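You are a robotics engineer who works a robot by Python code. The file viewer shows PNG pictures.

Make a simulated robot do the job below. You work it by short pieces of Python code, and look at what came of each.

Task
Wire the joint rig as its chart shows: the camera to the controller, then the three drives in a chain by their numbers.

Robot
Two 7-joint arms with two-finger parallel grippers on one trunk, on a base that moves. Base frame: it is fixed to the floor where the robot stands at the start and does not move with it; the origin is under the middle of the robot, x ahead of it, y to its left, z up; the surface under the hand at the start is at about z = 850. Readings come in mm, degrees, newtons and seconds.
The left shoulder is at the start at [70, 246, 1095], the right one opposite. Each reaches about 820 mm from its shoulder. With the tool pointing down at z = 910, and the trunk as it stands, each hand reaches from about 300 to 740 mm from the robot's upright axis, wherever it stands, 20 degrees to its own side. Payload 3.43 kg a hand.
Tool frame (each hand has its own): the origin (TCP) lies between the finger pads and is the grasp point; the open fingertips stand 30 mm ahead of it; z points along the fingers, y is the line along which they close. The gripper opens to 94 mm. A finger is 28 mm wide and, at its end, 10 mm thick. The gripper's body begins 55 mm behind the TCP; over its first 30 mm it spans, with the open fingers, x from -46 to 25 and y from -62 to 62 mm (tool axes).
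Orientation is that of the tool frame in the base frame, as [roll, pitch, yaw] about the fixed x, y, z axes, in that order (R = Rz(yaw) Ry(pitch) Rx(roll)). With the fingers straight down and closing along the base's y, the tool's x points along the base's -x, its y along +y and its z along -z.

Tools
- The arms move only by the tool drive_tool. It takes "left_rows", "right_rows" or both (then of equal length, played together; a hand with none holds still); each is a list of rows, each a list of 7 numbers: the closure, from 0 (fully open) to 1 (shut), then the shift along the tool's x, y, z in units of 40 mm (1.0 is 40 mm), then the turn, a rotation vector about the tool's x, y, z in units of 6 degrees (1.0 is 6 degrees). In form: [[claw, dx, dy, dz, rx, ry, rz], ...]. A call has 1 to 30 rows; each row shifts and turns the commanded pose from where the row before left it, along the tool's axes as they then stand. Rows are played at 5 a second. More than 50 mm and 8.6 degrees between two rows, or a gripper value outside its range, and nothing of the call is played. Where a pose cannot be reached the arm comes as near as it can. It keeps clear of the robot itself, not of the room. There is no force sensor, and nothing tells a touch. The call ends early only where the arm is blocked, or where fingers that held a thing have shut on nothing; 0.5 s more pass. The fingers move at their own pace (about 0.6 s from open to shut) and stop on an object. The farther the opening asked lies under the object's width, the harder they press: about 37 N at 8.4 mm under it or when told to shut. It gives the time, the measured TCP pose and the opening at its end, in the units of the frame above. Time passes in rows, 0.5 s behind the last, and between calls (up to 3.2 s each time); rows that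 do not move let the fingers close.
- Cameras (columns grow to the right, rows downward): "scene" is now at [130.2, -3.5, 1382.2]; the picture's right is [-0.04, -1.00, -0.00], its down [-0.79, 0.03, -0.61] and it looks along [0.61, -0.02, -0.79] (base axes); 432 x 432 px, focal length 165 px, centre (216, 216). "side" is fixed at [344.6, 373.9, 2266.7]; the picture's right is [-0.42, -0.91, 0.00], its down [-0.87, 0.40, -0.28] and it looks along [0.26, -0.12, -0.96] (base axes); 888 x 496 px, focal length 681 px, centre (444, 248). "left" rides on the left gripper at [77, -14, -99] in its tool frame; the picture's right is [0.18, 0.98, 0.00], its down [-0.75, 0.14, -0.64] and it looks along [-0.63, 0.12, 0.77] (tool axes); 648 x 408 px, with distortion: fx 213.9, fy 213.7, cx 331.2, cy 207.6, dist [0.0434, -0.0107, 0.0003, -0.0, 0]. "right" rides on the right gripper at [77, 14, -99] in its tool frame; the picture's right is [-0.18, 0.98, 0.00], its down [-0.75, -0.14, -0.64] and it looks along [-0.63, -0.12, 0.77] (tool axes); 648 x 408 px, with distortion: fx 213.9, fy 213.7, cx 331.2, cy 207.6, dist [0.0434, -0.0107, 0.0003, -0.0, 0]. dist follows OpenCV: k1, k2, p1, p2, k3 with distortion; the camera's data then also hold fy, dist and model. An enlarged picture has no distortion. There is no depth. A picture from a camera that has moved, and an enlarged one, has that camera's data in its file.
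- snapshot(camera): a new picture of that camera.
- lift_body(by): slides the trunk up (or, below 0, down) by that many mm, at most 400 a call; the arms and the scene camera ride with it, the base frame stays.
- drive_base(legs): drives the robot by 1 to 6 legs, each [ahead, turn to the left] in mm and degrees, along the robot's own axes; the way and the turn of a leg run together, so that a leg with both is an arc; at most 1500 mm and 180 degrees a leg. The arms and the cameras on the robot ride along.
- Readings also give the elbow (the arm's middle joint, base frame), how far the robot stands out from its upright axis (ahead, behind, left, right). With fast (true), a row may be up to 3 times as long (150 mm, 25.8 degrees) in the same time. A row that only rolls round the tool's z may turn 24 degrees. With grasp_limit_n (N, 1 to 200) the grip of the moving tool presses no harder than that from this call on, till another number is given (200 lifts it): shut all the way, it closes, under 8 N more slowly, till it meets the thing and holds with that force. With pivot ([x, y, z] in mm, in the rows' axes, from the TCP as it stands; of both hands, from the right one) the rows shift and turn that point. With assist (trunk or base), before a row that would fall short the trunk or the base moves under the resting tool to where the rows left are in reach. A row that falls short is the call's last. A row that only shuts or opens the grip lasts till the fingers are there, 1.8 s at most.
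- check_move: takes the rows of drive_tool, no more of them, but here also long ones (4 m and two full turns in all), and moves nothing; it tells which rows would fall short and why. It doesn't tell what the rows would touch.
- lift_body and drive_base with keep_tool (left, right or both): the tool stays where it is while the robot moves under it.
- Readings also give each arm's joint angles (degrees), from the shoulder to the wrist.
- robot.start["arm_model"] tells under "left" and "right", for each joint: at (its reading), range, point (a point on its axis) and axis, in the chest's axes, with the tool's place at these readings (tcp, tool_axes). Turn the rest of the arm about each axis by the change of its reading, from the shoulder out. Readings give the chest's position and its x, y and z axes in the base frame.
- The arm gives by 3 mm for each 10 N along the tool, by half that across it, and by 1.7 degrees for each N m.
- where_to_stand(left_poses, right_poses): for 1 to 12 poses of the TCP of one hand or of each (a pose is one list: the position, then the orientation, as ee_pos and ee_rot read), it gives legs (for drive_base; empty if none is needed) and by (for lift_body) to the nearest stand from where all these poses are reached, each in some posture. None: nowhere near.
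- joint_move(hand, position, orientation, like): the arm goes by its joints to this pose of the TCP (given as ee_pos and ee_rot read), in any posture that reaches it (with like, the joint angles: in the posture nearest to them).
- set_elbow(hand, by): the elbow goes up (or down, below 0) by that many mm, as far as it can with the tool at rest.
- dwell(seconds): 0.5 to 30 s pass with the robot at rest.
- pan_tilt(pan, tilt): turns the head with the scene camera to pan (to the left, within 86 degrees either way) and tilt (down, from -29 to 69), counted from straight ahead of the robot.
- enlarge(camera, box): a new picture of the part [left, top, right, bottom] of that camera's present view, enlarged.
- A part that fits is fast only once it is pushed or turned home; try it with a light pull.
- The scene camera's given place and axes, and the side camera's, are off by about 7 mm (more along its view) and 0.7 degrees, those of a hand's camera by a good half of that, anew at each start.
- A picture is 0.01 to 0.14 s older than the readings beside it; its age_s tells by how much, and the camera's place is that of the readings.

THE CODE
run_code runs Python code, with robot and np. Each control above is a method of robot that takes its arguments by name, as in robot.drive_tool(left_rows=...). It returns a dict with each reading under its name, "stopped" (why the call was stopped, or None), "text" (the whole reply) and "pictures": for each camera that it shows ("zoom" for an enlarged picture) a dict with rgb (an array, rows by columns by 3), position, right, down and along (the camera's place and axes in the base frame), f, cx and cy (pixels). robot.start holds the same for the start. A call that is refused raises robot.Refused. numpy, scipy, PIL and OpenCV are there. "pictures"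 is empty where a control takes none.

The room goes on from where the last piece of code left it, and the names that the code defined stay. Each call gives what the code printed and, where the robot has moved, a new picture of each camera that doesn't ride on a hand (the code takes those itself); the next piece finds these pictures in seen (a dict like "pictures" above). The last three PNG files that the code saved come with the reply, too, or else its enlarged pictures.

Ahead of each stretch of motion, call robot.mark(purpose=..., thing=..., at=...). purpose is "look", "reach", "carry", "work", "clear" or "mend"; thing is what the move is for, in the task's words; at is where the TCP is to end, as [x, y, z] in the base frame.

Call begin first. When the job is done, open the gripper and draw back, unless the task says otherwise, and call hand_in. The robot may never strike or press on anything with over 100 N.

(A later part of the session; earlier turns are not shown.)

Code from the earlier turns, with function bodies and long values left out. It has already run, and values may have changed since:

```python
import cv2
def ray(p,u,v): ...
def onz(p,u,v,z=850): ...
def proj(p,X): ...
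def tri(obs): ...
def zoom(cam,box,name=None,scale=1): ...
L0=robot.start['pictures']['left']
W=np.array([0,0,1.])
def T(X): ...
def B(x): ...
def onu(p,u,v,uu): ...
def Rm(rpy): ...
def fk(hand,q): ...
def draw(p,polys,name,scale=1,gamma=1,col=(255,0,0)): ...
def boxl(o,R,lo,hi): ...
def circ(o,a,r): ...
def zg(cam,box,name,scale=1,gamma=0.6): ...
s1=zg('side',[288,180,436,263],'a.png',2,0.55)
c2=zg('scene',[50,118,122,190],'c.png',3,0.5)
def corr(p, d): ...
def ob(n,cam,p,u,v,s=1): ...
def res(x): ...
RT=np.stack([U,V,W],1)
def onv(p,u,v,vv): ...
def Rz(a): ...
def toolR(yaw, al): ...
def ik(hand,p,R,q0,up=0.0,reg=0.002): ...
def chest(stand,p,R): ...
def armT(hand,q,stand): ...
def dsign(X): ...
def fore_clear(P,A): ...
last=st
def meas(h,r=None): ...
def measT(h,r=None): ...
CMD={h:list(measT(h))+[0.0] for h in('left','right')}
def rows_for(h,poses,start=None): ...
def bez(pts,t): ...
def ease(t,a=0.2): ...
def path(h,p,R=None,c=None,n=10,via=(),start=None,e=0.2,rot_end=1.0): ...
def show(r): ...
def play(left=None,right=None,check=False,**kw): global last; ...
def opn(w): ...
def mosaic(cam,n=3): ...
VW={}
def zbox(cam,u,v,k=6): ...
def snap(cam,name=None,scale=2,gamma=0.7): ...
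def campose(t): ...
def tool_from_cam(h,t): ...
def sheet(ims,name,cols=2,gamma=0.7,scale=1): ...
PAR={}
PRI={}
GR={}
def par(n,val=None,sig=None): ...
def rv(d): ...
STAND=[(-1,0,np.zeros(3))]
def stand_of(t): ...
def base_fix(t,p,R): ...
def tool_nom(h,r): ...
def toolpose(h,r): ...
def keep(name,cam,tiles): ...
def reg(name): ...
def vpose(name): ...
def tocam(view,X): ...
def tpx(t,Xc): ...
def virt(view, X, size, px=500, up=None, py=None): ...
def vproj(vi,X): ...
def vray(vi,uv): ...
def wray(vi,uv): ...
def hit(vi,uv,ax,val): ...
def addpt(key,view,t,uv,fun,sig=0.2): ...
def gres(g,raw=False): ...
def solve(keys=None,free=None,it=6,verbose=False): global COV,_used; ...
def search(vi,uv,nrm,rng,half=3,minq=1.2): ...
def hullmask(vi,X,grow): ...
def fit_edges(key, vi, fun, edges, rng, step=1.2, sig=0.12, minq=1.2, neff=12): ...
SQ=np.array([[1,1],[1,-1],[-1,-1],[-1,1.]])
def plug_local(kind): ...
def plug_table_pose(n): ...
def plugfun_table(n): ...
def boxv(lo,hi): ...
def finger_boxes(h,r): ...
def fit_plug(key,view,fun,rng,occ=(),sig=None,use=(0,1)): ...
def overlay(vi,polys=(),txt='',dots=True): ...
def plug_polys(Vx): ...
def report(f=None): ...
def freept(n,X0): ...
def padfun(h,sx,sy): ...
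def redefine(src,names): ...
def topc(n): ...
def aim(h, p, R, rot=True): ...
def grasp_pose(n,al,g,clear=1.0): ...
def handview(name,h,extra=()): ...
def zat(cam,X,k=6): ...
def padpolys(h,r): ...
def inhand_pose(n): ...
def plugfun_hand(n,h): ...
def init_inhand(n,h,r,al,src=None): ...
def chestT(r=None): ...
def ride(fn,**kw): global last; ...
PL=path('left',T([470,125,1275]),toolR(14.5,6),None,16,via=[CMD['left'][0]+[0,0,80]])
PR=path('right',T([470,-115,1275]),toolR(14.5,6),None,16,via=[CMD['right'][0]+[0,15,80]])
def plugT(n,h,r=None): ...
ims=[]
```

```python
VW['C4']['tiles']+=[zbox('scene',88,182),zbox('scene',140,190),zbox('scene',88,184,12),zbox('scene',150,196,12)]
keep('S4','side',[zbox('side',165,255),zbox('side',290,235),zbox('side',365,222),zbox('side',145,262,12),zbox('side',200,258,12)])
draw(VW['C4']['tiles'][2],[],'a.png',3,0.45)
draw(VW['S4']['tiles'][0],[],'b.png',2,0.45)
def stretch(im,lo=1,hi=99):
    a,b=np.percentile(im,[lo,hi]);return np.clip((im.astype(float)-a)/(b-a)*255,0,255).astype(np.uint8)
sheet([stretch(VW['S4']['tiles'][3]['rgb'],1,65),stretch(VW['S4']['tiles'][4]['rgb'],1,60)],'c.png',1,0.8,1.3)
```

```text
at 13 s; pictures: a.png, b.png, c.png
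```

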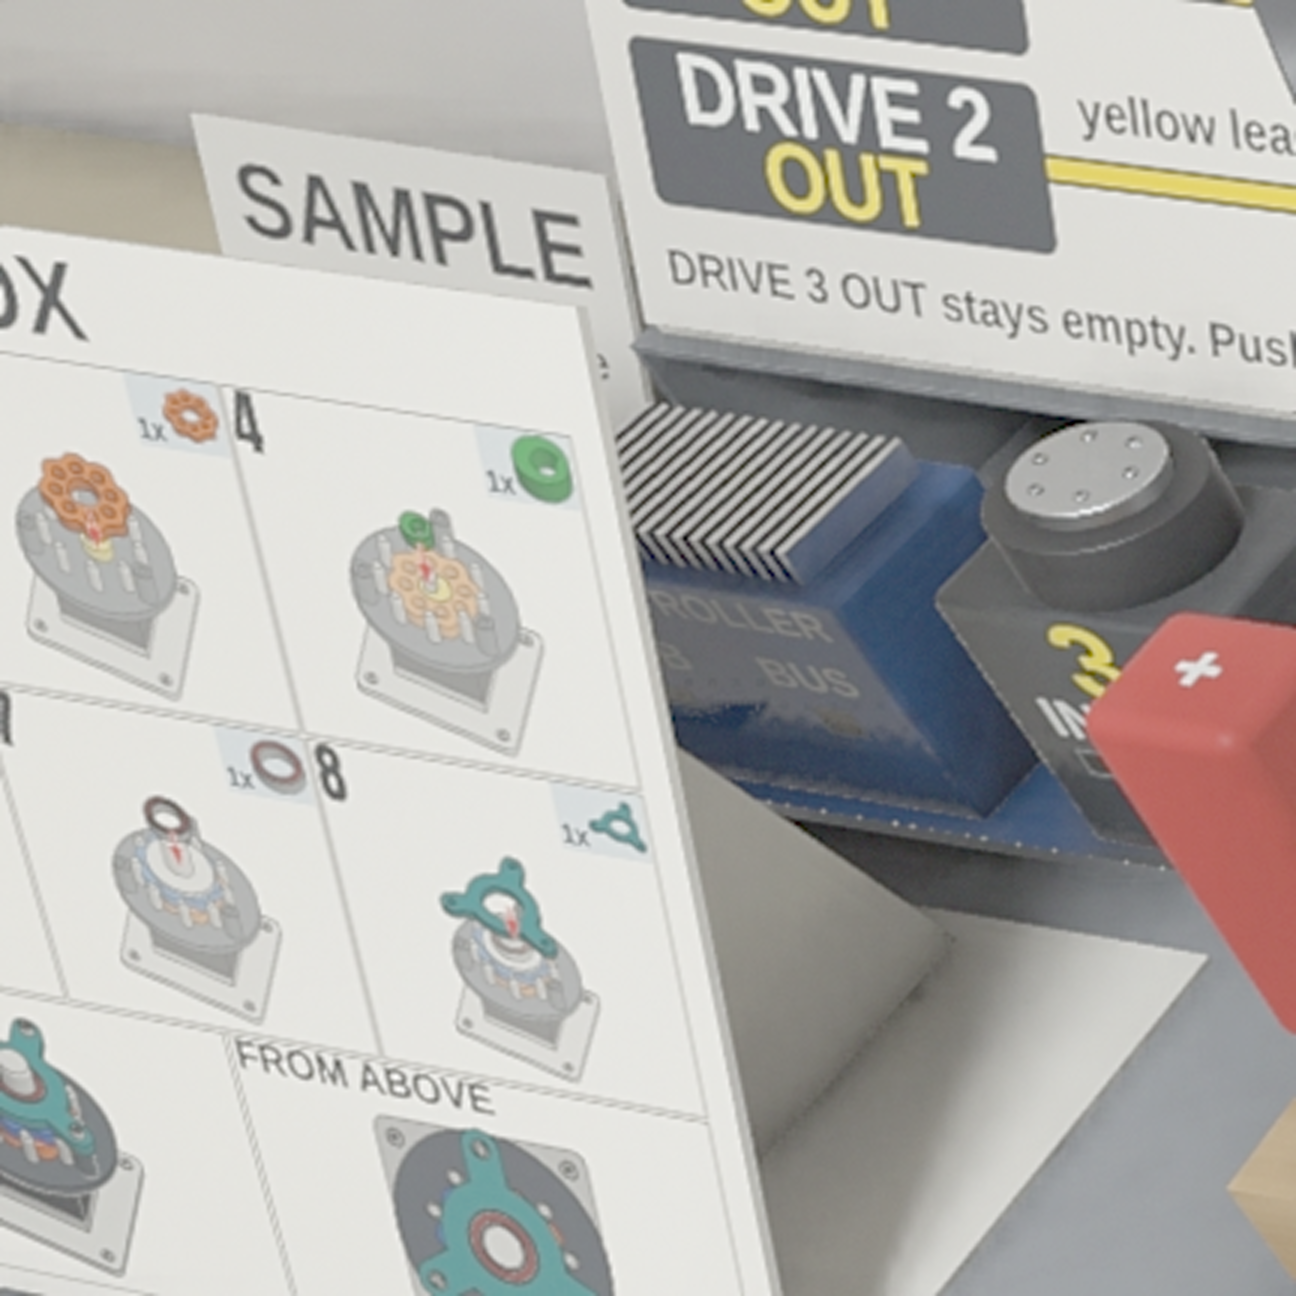

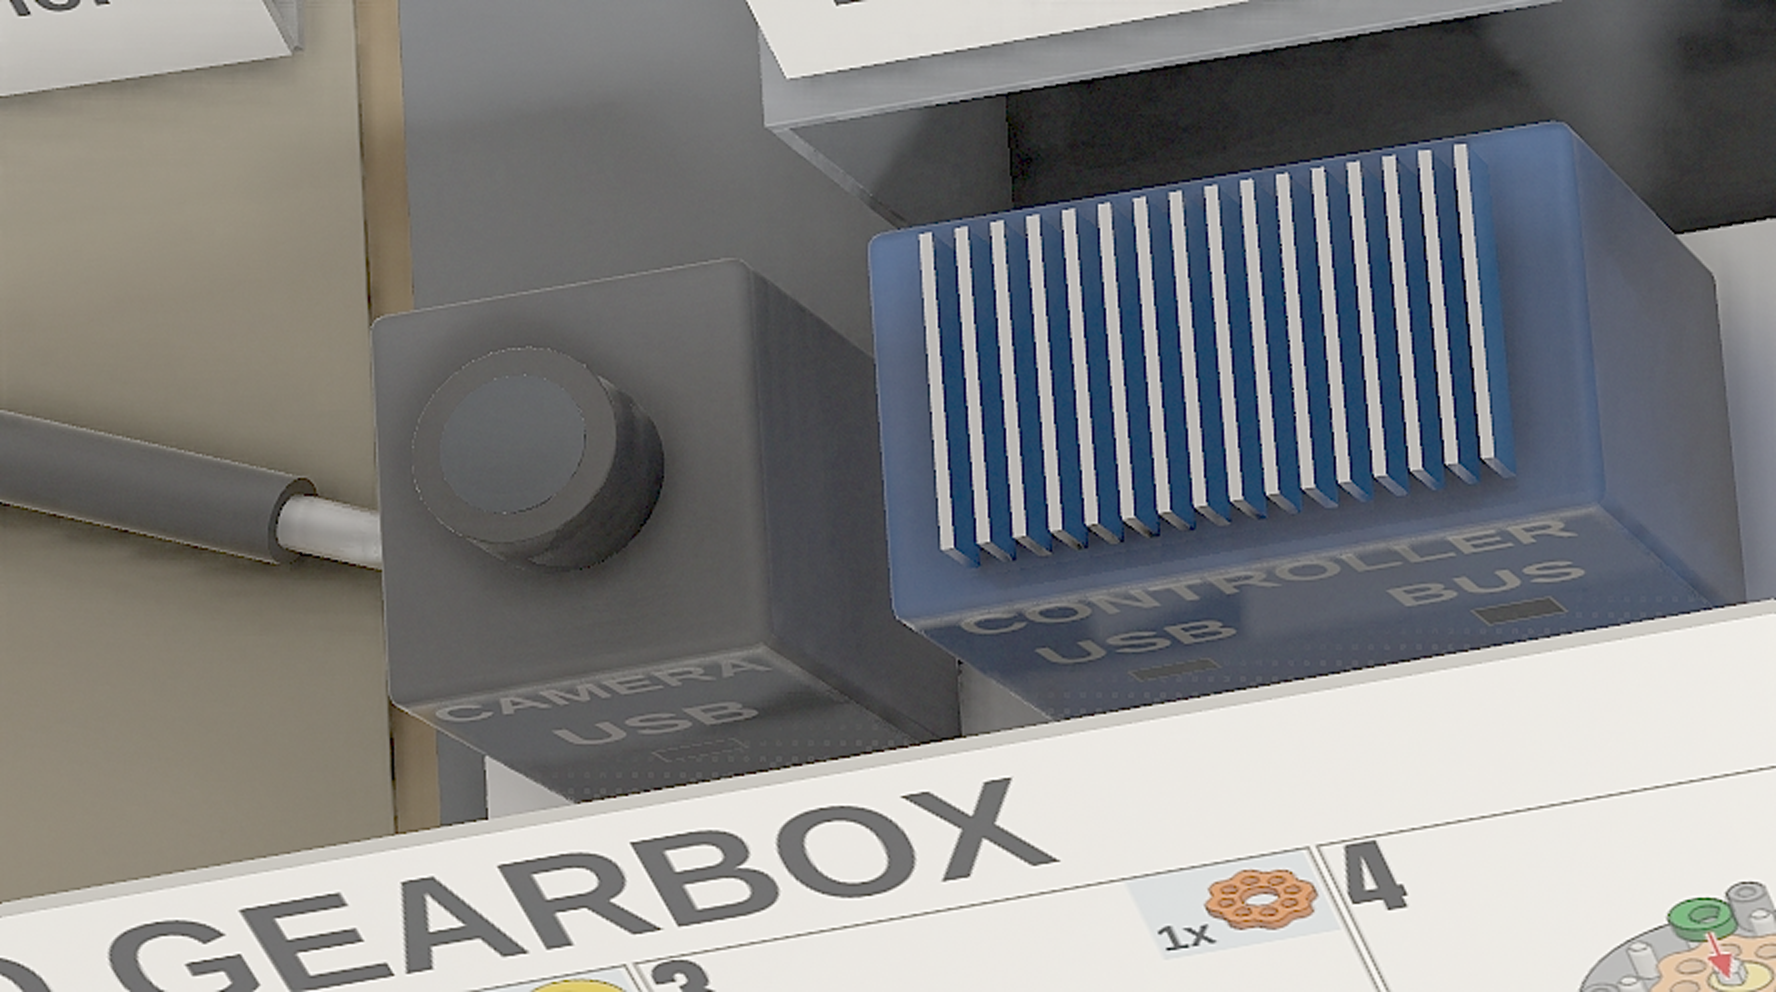

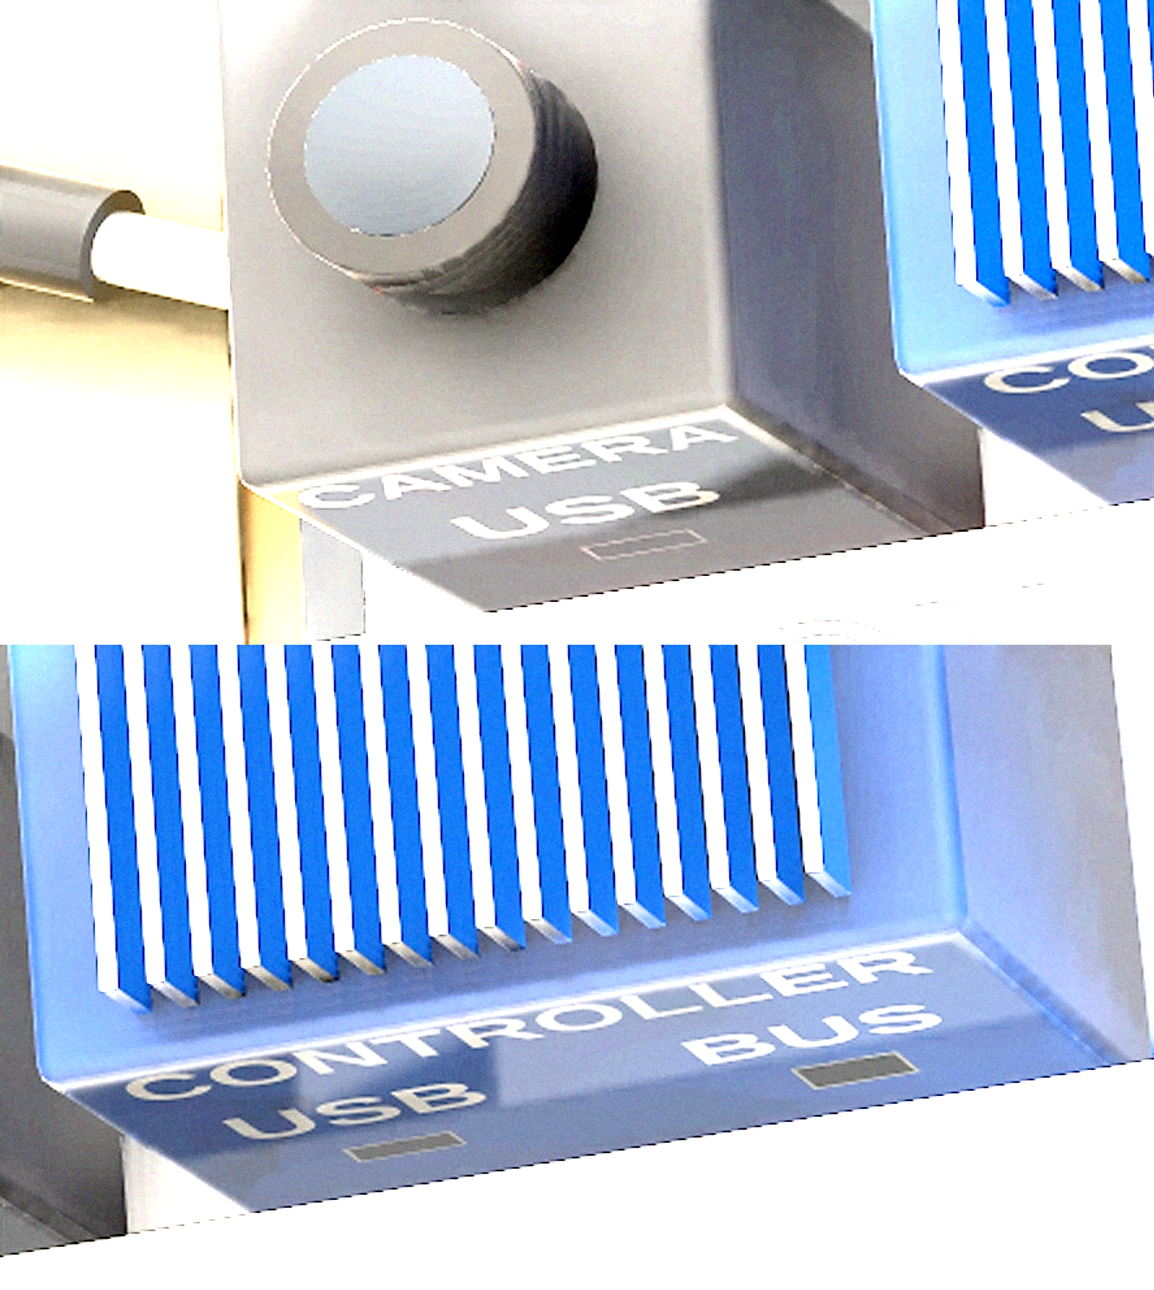

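```python
lib2=r'''
def rigX(X):
    r=par('rig',[677,868,896,0],[10,10,10,2]);return np.array(X,float)@rv([0,0,r[3]]).T+r[:3]
def RD():
    a=par('rd_v',[114,29.5,-144,-124,21],[3,2,3,2,1])      # camera, ctrl port offset, drive 3, drive pitch, drive port offset
    b=par('rd_t',[35,15,90,47.3,28,63,72,12.5,17.5,1.0],[2,1,3,1,1,3,5,1,1,.3])  # mid depth, screw r, screw z, fin span, fin len, fin z, lens z, glass r, lens r, fin half thickness
    return a,b
def dcen(k): a,_=RD();return a[2]+a[3]*{'3':0,'1':1,'2':2}[k]
def portv(n):
    a,_=RD()
    if n[0]=='d': return dcen(n[1])+a[4]*(1 if n[2:]=='in' else -1)
    return dict(cam=a[0],usb=a[1],bus=-a[1])[n]
def portfun(n):
    def f(v=None):
        s=par('port_'+('w' if n in('cam','usb') else 'y'),[7.3,4],1);d=par('dp_'+n,[0,0],[.05,.05])
        return rigX(np.c_[np.zeros(4),SQ*s+d+[portv(n),0]])
    return f
def screwfun(k,i):
    def f(v=None):
        a,b=RD();t=np.radians(30-60*i);return rigX([b[0]+b[1]*np.cos(t),dcen(k)+b[1]*np.sin(t),b[2]])
    return f
def finpt(i,front):
    def f(v=None):
        a,b=RD();return rigX([b[0]-front*b[4],b[3]*(1-i/7.5),b[5]])
    return f
def finsfun(v=None):
    a,b=RD();return rigX([[b[0]+sx*b[4],b[3]*(1-i/7.5)+sy*b[9],b[5]] for i in range(16) for sx,sy in SQ])
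def lensfun(v=None):
    a,b=RD();t=np.arange(48)*np.pi/24
    return rigX(np.vstack([np.c_[b[0]+r*np.cos(t),a[0]+r*np.sin(t),np.ones(48)*z] for r,z in((b[7],b[6]),(b[8],b[6]-par('lensd',[1],1)[0]))]))
'''
exec(lib2);rigX([0,0,0]);RD()
def sc(uv,s,oy=0): return ((uv[0]+.5)/s-.5,(uv[1]-oy+.5)/s-.5)
ports=['cam','usb','bus','d3in','d3out','d1in','d1out','d2in','d2out']
for n in ports: portfun(n)()
for k,g in GR.items():
    n=k[0]
    if n[:3] in('d1s','d3s'): g['fun']=(lambda f:lambda v:f().reshape(1,3))(screwfun(n[1],int(n[3])));g['sig'][:]=.25 if k[1][0]=='S' else .5
    elif n in ports: g['fun']=(lambda f:lambda v:f().mean(0).reshape(1,3))(portfun(n));g['sig'][:]=.4 if n[0]=='d' else .8
for k in [('finFR','S0'),('finFR','C0')]: GR.pop(k)
S4=VW['S4']['tiles'];C4=VW['C4']['tiles']
for n,t,vw,s_,oy,c in [('cam',S4[3],'S4',1.3,0,[(583,547),(688,529),(704,541),(599,560)]),('usb',S4[4],'S4',1.3,644.8,[(346,1151),(451,1131),(465,1143),(360,1162)]),('bus',S4[4],'S4',1.3,644.8,[(794,1070),(898,1052),(917,1071),(813,1090)]),
  ('d2in',s1,'S0',2,0,[(1071,685),(1148,672),(1154,689),(1077,702)]),('d2out',s1,'S0',2,0,[(1306,645),(1383,632),(1388,649),(1311,662)]),('d1in',s1,'S0',2,0,[(367,805),(445,791),(455,808),(377,822)]),('d1out',s1,'S0',2,0,[(604,765),(682,751),(690,768),(612,781)])]:
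    for uv,j in zip(c,(0,3,2,1)): addpt(n+'c%d'%j,vw,t,sc(uv,s_,oy),(lambda f,j:lambda v:f()[j])(portfun(n),j),.2)
for i,fr,uv in [(0,-1,(925,233)),(15,-1,(1460,145)),(0,1,(947,549)),(15,1,(1488,458))]: addpt('fin%d%d'%(i,fr),'S4',S4[0],sc(uv,2),finpt(i,fr),.2)
for vw,t,l in(('C4',C4[2],[(1,(777,552)),(-1,(896,438))]),('C0',c2,[(1,(468,573)),(-1,(612,464))])):
    for fr,uv in l: addpt('fin15%d'%fr,vw,t,sc(uv,3),finpt(15,fr),.7)
for i,uv in enumerate([(1089,436),(1135,442),(1130,472),(1080,495),(1035,489),(1040,458)]): addpt('d3s%d'%i,'C4',C4[2],sc(uv,3),screwfun('3',i),.5)
for i,uv in enumerate([(1104,243),(1192,229),(1248,293),(1215,373),(1127,387),(1071,322)]): addpt('d2s%d'%i,'S0',s1,sc(uv,2),screwfun('2',i),.25)
for n,uv in [('signTR',(578,307)),('signBR',(1208,956)),('chartBL',(650,325)),('red',(1198,668))]: addpt(n,'C4',C4[2],sc(uv,3),freept(n,0),1)
addpt('wedge','C4',C4[2],sc((955,937),3),freept('wedge',[630,790,854]),1);addpt('wedge','C0',c2,sc((684,1047),3),freept('wedge',0),1)
PRI['p_wedge'][1][2]=1
addpt('lensc','S4',S4[0],sc((513,444),2),lambda v:lensfun()[:48].mean(0),.2)
solve()
for n in ['rig','rd_v','rd_t','port_w','port_y','p_signTR','p_signBR','p_wedge','p_red','p_yel','p_bTBR','p_chartBL','ztab','m_side','m_scene']: print(n,PAR[n],COV[n])
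for n in ports[:3]+ports[5:]:
    print(n,[gres(GR[k],True) for k in GR if k[0].startswith(n+'c')])
def rectify(view,o,ex,ey,w,h,mm):
    g=np.stack(np.meshgrid((np.arange(w)-(w-1)/2)*mm,(np.arange(h)-(h-1)/2)*mm),-1);X=np.array(o)+g[...,:1]*np.array(ex)+g[...,1:]*np.array(ey)
    D=tocam(view,X);im=np.zeros((h,w,3),np.uint8)
    for t in sorted(VW[view]['tiles'],key=lambda t:t['f']):
        uv=tpx(t,D);H,Wd=t['rgb'].shape[:2];m=(D[...,2]>0)&(uv[...,0]>1)&(uv[...,0]<Wd-2)&(uv[...,1]>1)&(uv[...,1]<H-2)
        if m.any(): im[m]=cv2.remap(t['rgb'],uv[...,0].astype('f4'),uv[...,1].astype('f4'),cv2.INTER_CUBIC)[m]
    return im
ims=[]
for vw in('S4','C0','C4'):
    im=rectify(vw,rigX([0,-145,10]),[0,-1,0],[0,0,-1],1800,360,1/3)
    for n in ports:
        cv2.drawMarker(im,(int(round(899.5-(portv(n)+145)*3)),210),(255,0,0),cv2.MARKER_CROSS,10,1)
    ims.append(im)
sheet(ims,'a.png',1,0.45)
```

```text
rig [679.93 870.78 894.57  -0.19] [0.82 1.06 0.53 0.05]
rd_v [ 111.83   29.89 -144.73 -124.67   20.94] [0.22 0.1  0.25 0.17 0.06]
rd_t [35.49 14.94 89.65 44.97 27.97 62.87 70.81 12.5  17.5   1.  ] [0.14 0.06 0.28 0.12 0.12 0.31 0.48 1.   1.   0.3 ]
port_w [6.95 2.82] [0.08 0.17]
port_y [6.91 5.  ] [0.05 0.14]
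p_signTR [ 602.29  710.31 1114.46] [1.27 1.52 1.27]
p_signBR [644.53 710.62 852.55] [1.35 1.59 1.71]
p_wedge [634.06 792.12 853.95] [1.5  2.08 0.99]
p_red [ 554.83  537.01 1075.7 ] [1.2  1.29 1.37]
p_yel [ 550.4   449.45 1045.77] [1.31 1.22 1.72]
p_bTBR [587.37 398.47 920.76] [1.38 1.15 2.03]
p_chartBL [774.19 934.57 962.46] [1.58 1.93 1.51]
ztab [849.97] [0.4]
m_side [-2.44  0.41 -3.73 -0.07  0.4   0.19] [1.33 1.77 1.72 0.07 0.05 0.04]
m_scene [ 1.74  3.5  19.08  0.03 -0.83  0.02] [0.67 0.65 0.87 0.06 0.06 0.07]
cam [array([ 0.11, -0.28]), array([ 0.02, -0.29]), array([-0.13, -0.05]), array([-0.08,  0.1 ])]
usb [array([0.06, 0.02]), array([ 0.05, -0.27]), array([-0.05, -0.08]), array([-0.09,  0.08])]
bus [array([ 0.32, -0.01]), array([ 0.31, -0.06]), array([-0.2 , -0.09]), array([-0.28,  0.11])]
d1in [array([-0.01,  0.06]), array([-0.07, -0.07]), array([0.07, 0.11]), array([0.05, 0.25])]
d1out [array([-0.05,  0.1 ]), array([-0.07, -0.03]), array([0.  , 0.11]), array([-0.07,  0.07])]
d2in [array([-0.05, -0.03]), array([-0.16,  0.  ]), array([0.11, 0.05]), array([0.13, 0.04])]
d2out [array([-0.07, -0.05]), array([-0.14, -0.02]), array([ 0.24, -0.01]), array([ 0.21, -0.02])]
at 13 s; pictures: a.png
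```

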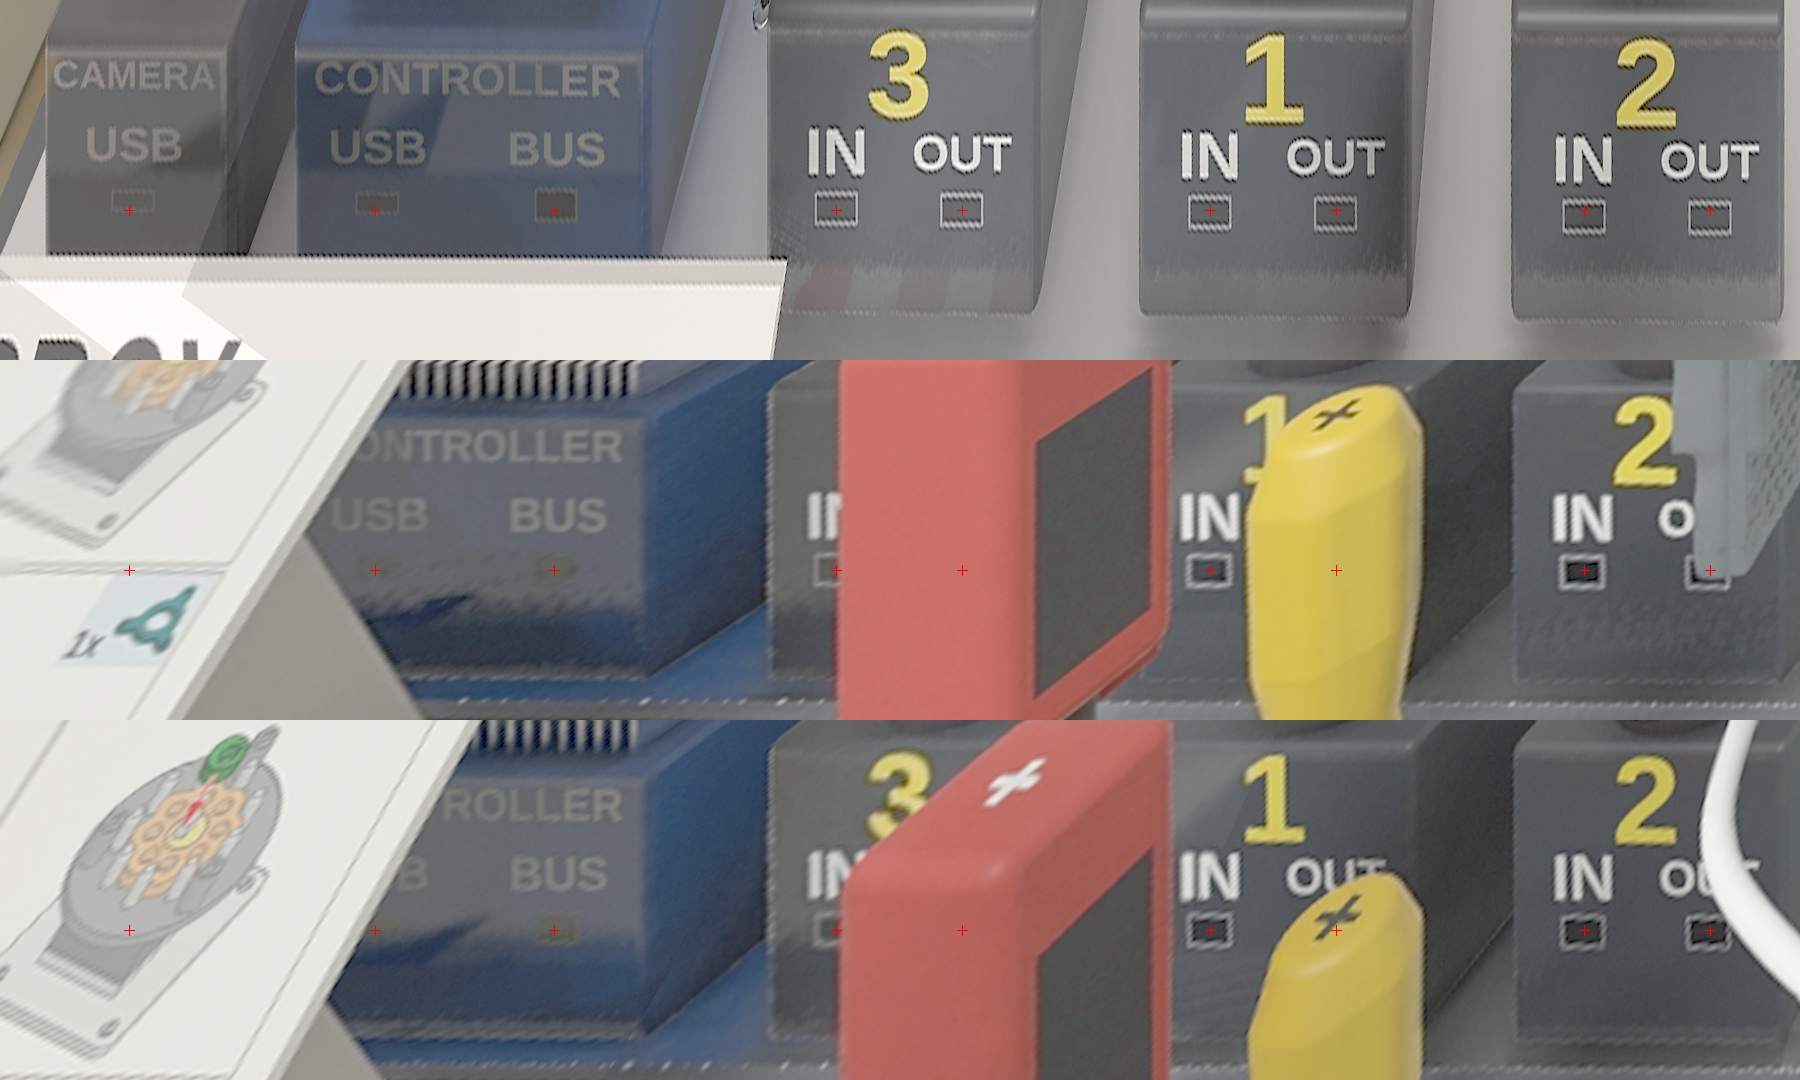

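```python
PRI['rd_v']=(np.array([112,30,-145,-125,21.]),np.array([.3,.03,.3,.05,.03]))
PRI['rd_t'][0][[1,3,4]]=[15,45,28];PRI['rd_t'][1][[1,3,4]]=.03
solve()
print(PAR['rig'],PAR['rd_v'],PAR['rd_t'])
print('wedge',hit(dict(c2,view='C0'),sc((265,730),3),1,792))
def drive(legs):
    t=last['time'];r=ride(robot.drive_base,legs=[[float(a),float(b)] for a,b in legs])
    STAND.append((r['time']-0.01,len(STAND),chestT()[0]));return r
robot.mark(purpose='carry',thing='white lead',at=B([660,983,922]).tolist())
r=drive([[131.8,75.5],[673,0],[227.8,-90]])
print(r['stands out'])
```

```text
[680.3  872.43 894.66  -0.2 ] [ 112.08   30.   -145.   -124.97   21.  ] [35.56 15.   89.72 45.   28.   62.93 70.91 12.5  17.5   1.  ]
wedge [598.24 792.   974.  ]
t 24.3 stopped None chest [ 219.83  907.43 1249.4 ] base [440.6, 825.3, -15.3]
  left [ 690.18 1023.78 1276.9 ] err [-1.81  0.51  1.8 ] rot [0.   0.1  0.07] w 14.5 q [ 139.   29.   62.   89.   -5. -117.  -91.] elb [ 481. 1268. 1438.]
  right [ 686.58  784.46 1275.  ] err [-0.9   1.14 -0.1 ] rot [-0.1   0.   -0.22] w 14.6 q [ 165.   -6.   16.   89.   32.  -97. -134.] elb [ 383.  696. 1520.]
heading -1.0769325513703907 [-830.0, 10.0]
[585.0, 272.0, 444.0, 309.0]
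at 24 s; pictures: scene, side
```

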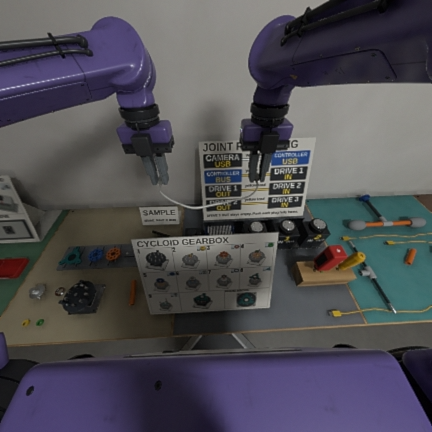

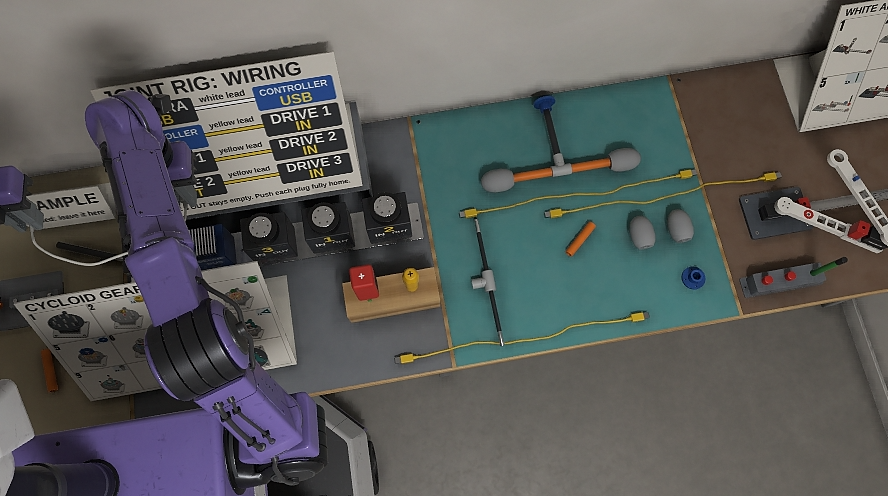

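```python
handview('L5','left');handview('R5','right')
VW['L5']['tiles']+=zat('left',[rigX([35,112,70]),rigX([35,0,63])]);VW['R5']['tiles']+=zat('right',[rigX([35,0,63]),rigX([35,-145,90])])
keep('C5','scene',zat('scene',[rigX([35,-70,70]),rigX([20,-330,50]),[600,1050,1115]]))
pl=snap('left','a.png');pr=snap('right','b.png')
sheet([t['rgb'] for t in VW['C5']['tiles']],'c.png',2,0.6,1.5)
```

```text
at 24 s; pictures: a.png, b.png, c.png
```

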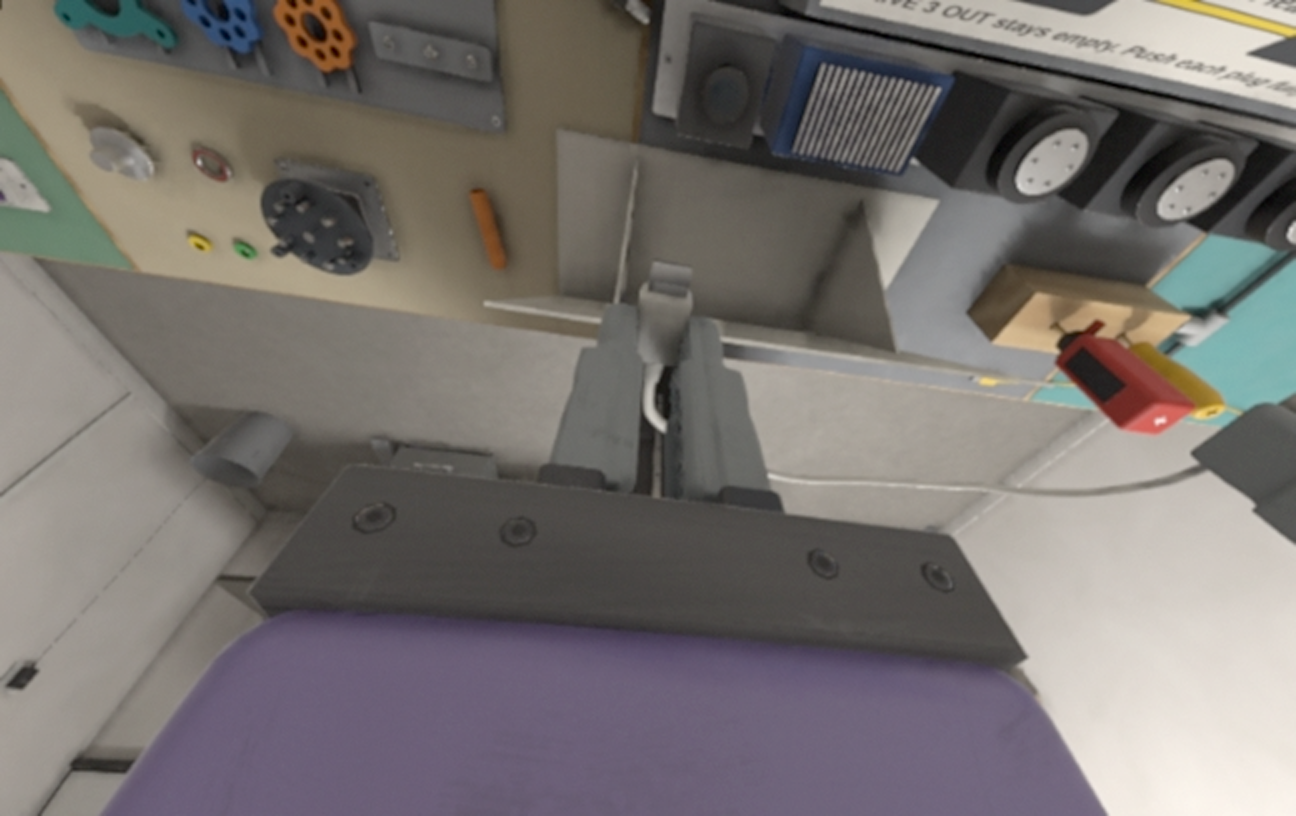

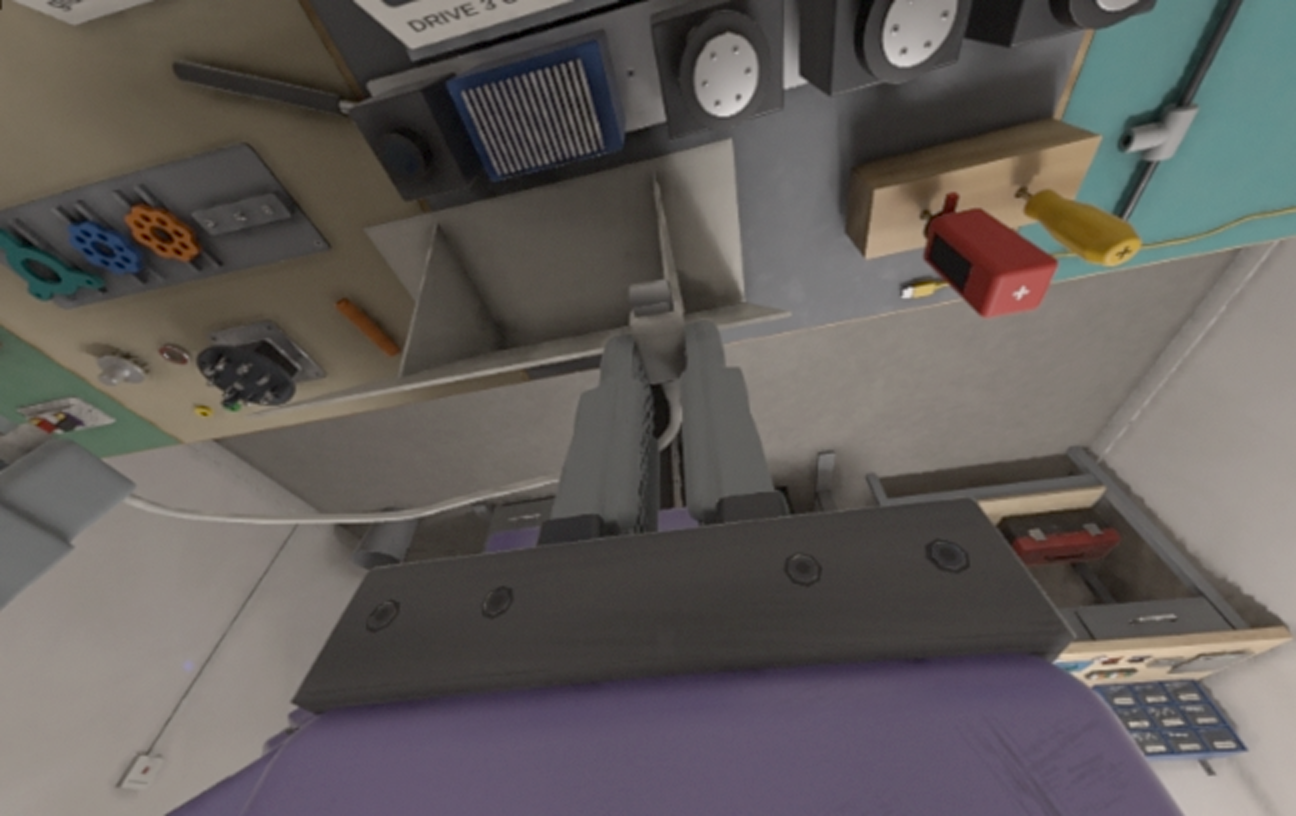

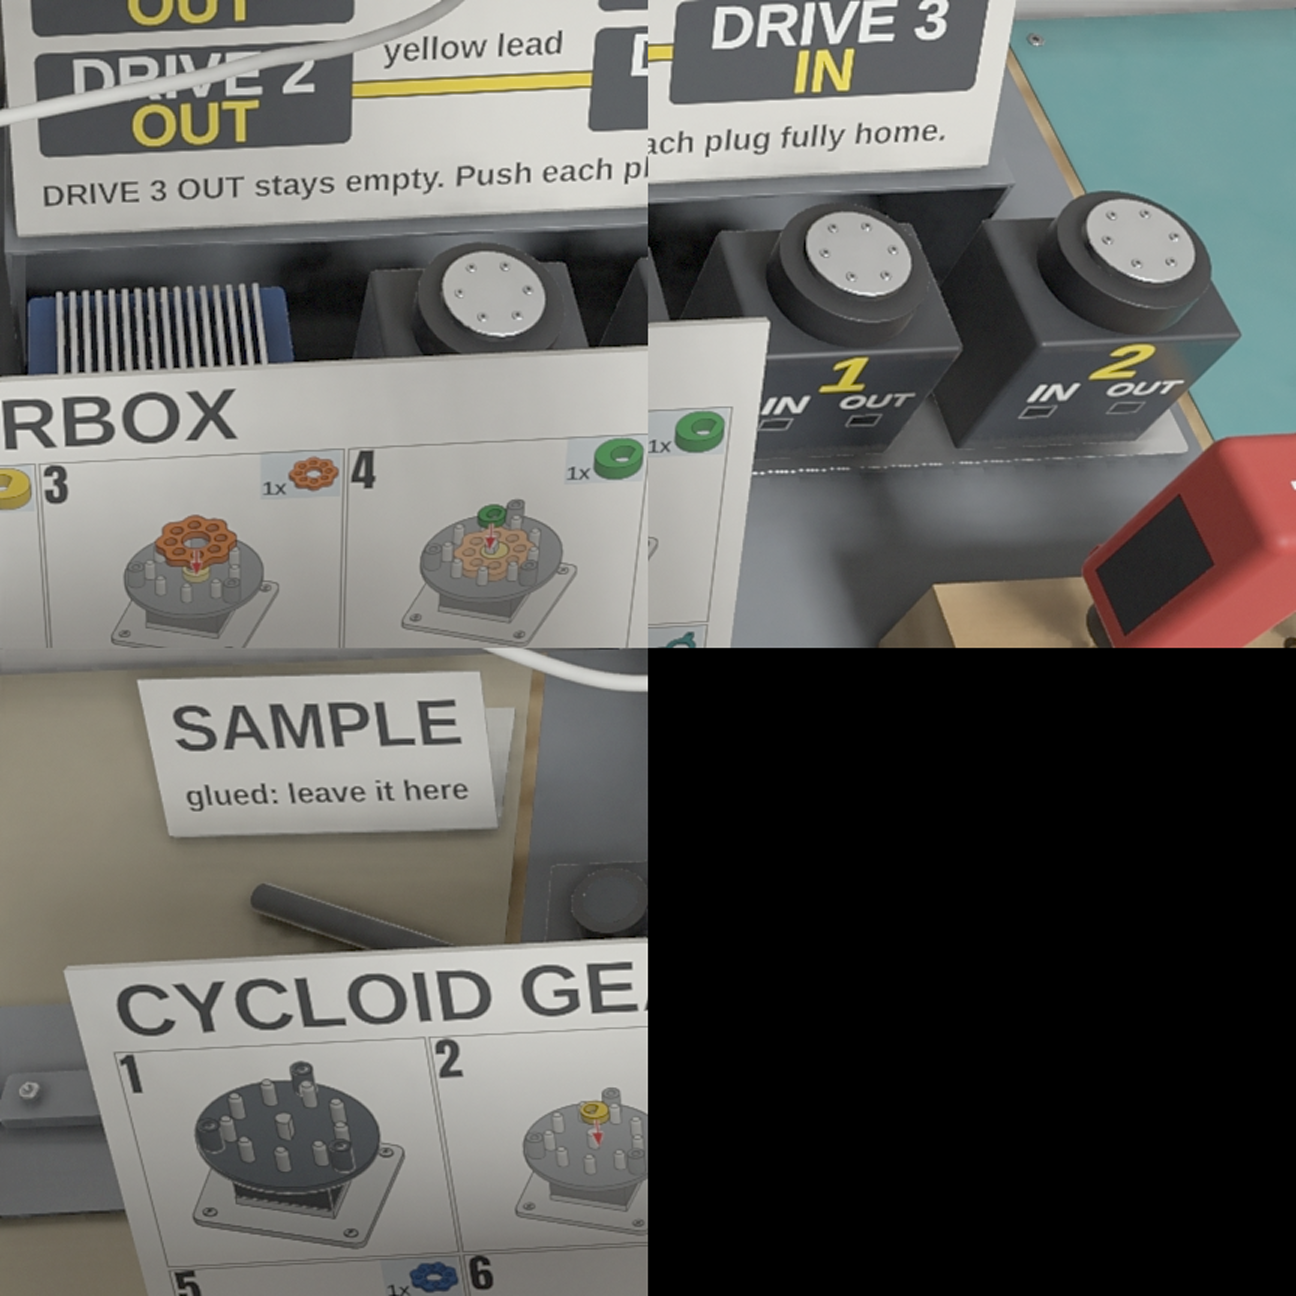

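```python
lib3=r'''
def addray(key,view,X,fun,sig):
    c=tocam(view,X);addpt(key,view,dict(f=1000.,cx=.5,cy=.5),1000*c[:2]/c[2],fun,sig)
def rigaxes(): Q=rv([0,0,PAR['rig'][3]]);return Q[:,0],Q[:,1]
def resol(view,X):
    c=tocam(view,X);fs=[t['f'] for t in VW[view]['tiles'] if (lambda uv:0<uv[0]<t['rgb'].shape[1] and 0<uv[1]<t['rgb'].shape[0])(tpx(t,c))]
    return c[2]/min(max(fs),{'side':4088,'scene':990}.get(VW[view]['cam'],1283)) if fs and c[2]>0 else None
def fit_screws(view,k,rng=8):
    Xs=np.array([screwfun(k,i)() for i in range(6)]);c=Xs.mean(0);eu,ev=rigaxes();mm=0.2;n=331
    rs=resol(view,c)
    if rs is None: return None
    im=rectify(view,c,-ev,-eu,n,n,mm);g=im.mean(2).astype('f4')
    bg=cv2.morphologyEx(g,cv2.MORPH_CLOSE,cv2.getStructuringElement(cv2.MORPH_ELLIPSE,(27,27)));dk=cv2.GaussianBlur((bg-g)*(bg/bg.max())**2,(0,0),4)
    uv=np.c_[(Xs-c)@-ev,(Xs-c)@-eu]/mm+(n-1)/2;m=int(rng/mm);ui=np.round(uv).astype(int)
    S=sum(np.sqrt(dk[y-m:y+m+1,x-m:x+m+1]) for x,y in ui);dy,dx=np.array(np.unravel_index(S.argmax(),S.shape))-m
    vals=[dk[y+dy,x+dx] for x,y in ui]
    for i,(x,y) in enumerate(ui):
        GR.pop(('d%ss%d'%(k,i),view),None)
        if vals[i]<0.5*np.median(vals) or vals[i]<8: continue
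        x+=dx;y+=dy;w=dk[y-8:y+9,x-8:x+9];w=np.maximum(w-0.75*w.max(),0);a=np.arange(-8,9);px=x+(w.sum(0)@a)/w.sum();py=y+(w.sum(1)@a)/w.sum()
        addray('d%ss%d'%(k,i),view,c-ev*(px-(n-1)/2)*mm-eu*(py-(n-1)/2)*mm,screwfun(k,i),max(0.2,0.6*rs));cv2.circle(im,(int(px*16),int(py*16)),40,(255,0,0),1,cv2.LINE_AA,4)
    cv2.putText(im,'%s d%s %.1f %.1f'%(view,k,-dy*mm,-dx*mm),(4,16),0,.5,(0,255,0),1);return im
def occ_mask(vi,extra=()):
    m=np.zeros(vi['ok'].shape,bool);r=VW[vi['view']]['r']
    for h in('left','right'):
        p,R=toolpose(h,r)
        for X in finger_boxes(h,r)+[boxv((-24,-52,-70),(24,52,-55))@R.T+p,boxv((-10,-9,20),(42,9,34))@R.T+p]:
            if ((tocam(vi['view'],X)@vi['Q'])[:,2]>5).all(): m|=hullmask(vi,X,1.5)
    for X in extra: m|=hullmask(vi,X,1)
    return m
def fit_fins(view,rng=0.9):
    c=finsfun().mean(0);rs=resol(view,c) or resol(view,rigX([10,0,63])) or resol(view,rigX([10,40,63])) or resol(view,rigX([10,-40,63]))
    if rs is None: return None
    vi=virt(view,c,130 if rs>0.15 else 170,900,up=[1,0,0]);m=occ_mask(vi);E=[]
    for i in range(16): E+=[(4*i+j,4*i+(j+1)%4,0,None,m) for j in(1,3)]
    fit_edges('fins',vi,finsfun,E,rng,step=8,sig=max(.08,.4*rs),minq=2)
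    o=vpose(view)[0];E=[]
    for i in range(16):
        if o[0]>c[0]-28:E.append((4*i+2,4*i+3,0,None,m))
        if o[0]<c[0]+28:E.append((4*i,4*i+1,0,None,m))
    fit_edges('finends',vi,finsfun,E,rng,step=1.6,sig=max(.08,.4*rs),minq=2,neff=6)
    vi['polys']=lambda:[finsfun()[[4*i,4*i+1,4*i+2,4*i+3,4*i]] for i in range(16)];return vi
def fit_lens(view,rng=1):
    c=lensfun().mean(0);rs=resol(view,c) or resol(view,c-[12,0,0])
    if rs is None: return None
    vi=virt(view,c,55,500,up=[1,0,0]);vi['gam']=0.6;m=occ_mask(vi)
    E=[(k+i,k+(i+1)%48,0,None,m) for k in(0,48) for i in range(48)]
    fit_edges('lens',vi,lensfun,E,rng,step=2.5,sig=max(.08,.5*rs),minq=0.25,neff=8)
    vi['polys']=lambda:[lensfun()[:48],lensfun()[48:]];return vi
def ov(vi,txt=''): return overlay(vi,vi['polys'](),txt or vi['view'])
'''
exec(lib3)
ims=[fit_screws(v,k) for v,k in[('L5','3'),('L5','1'),('R5','3'),('R5','1'),('C5','3'),('C5','1'),('C5','2')]]
solve();print(PAR['base1'])
ims+=[fit_screws(v,k,2) for v,k in[('S0','3'),('S0','1'),('S0','2'),('C4','3'),('C4','1')]]
sheet([i for i in ims if i is not None],'a.png',4)
solve()
vis=[fit_fins('L5'),fit_fins('R5'),fit_fins('S4')];vl=[fit_lens(v) for v in('L5','R5','S4')]
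solve()
for n in ['base1','rig','rd_v','rd_t','lensd','m_left','m_right','m_scene']: print(n,PAR[n],COV[n])
sheet([ov(v) for v in vis],'b.png',2,scale=0.8);sheet([ov(v) for v in vl],'c.png',3,0.5)
```

```text
[ 0.72 -0.38 -0.18  0.01  0.04 -0.02]
base1 [ 0.31 -0.28 -0.18  0.01  0.01 -0.06] [0.92 0.74 0.28 0.04 0.04 0.07]
rig [680.23 872.36 894.68  -0.21] [0.76 0.46 0.49 0.05]
rd_v [ 111.98   29.99 -144.94 -124.99   21.  ] [0.08 0.03 0.1  0.04 0.03]
rd_t [35.55 15.   90.03 44.99 28.04 62.92 71.26 11.97 17.14  1.11] [0.12 0.02 0.24 0.02 0.03 0.22 0.28 0.05 0.06 0.02]
lensd [0.98] [0.27]
m_left [ 2.58  1.03  1.54  0.11 -0.21  0.18] [0.19 0.28 0.38 0.08 0.06 0.05]
m_right [-1.74 -3.69  2.11  0.51  0.    0.33] [0.21 0.3  0.39 0.09 0.07 0.06]
m_scene [ 1.63  3.53 17.92  0.02 -0.84  0.01] [0.58 0.63 0.62 0.06 0.05 0.06]
at 24 s; pictures: a.png, b.png, c.png
```

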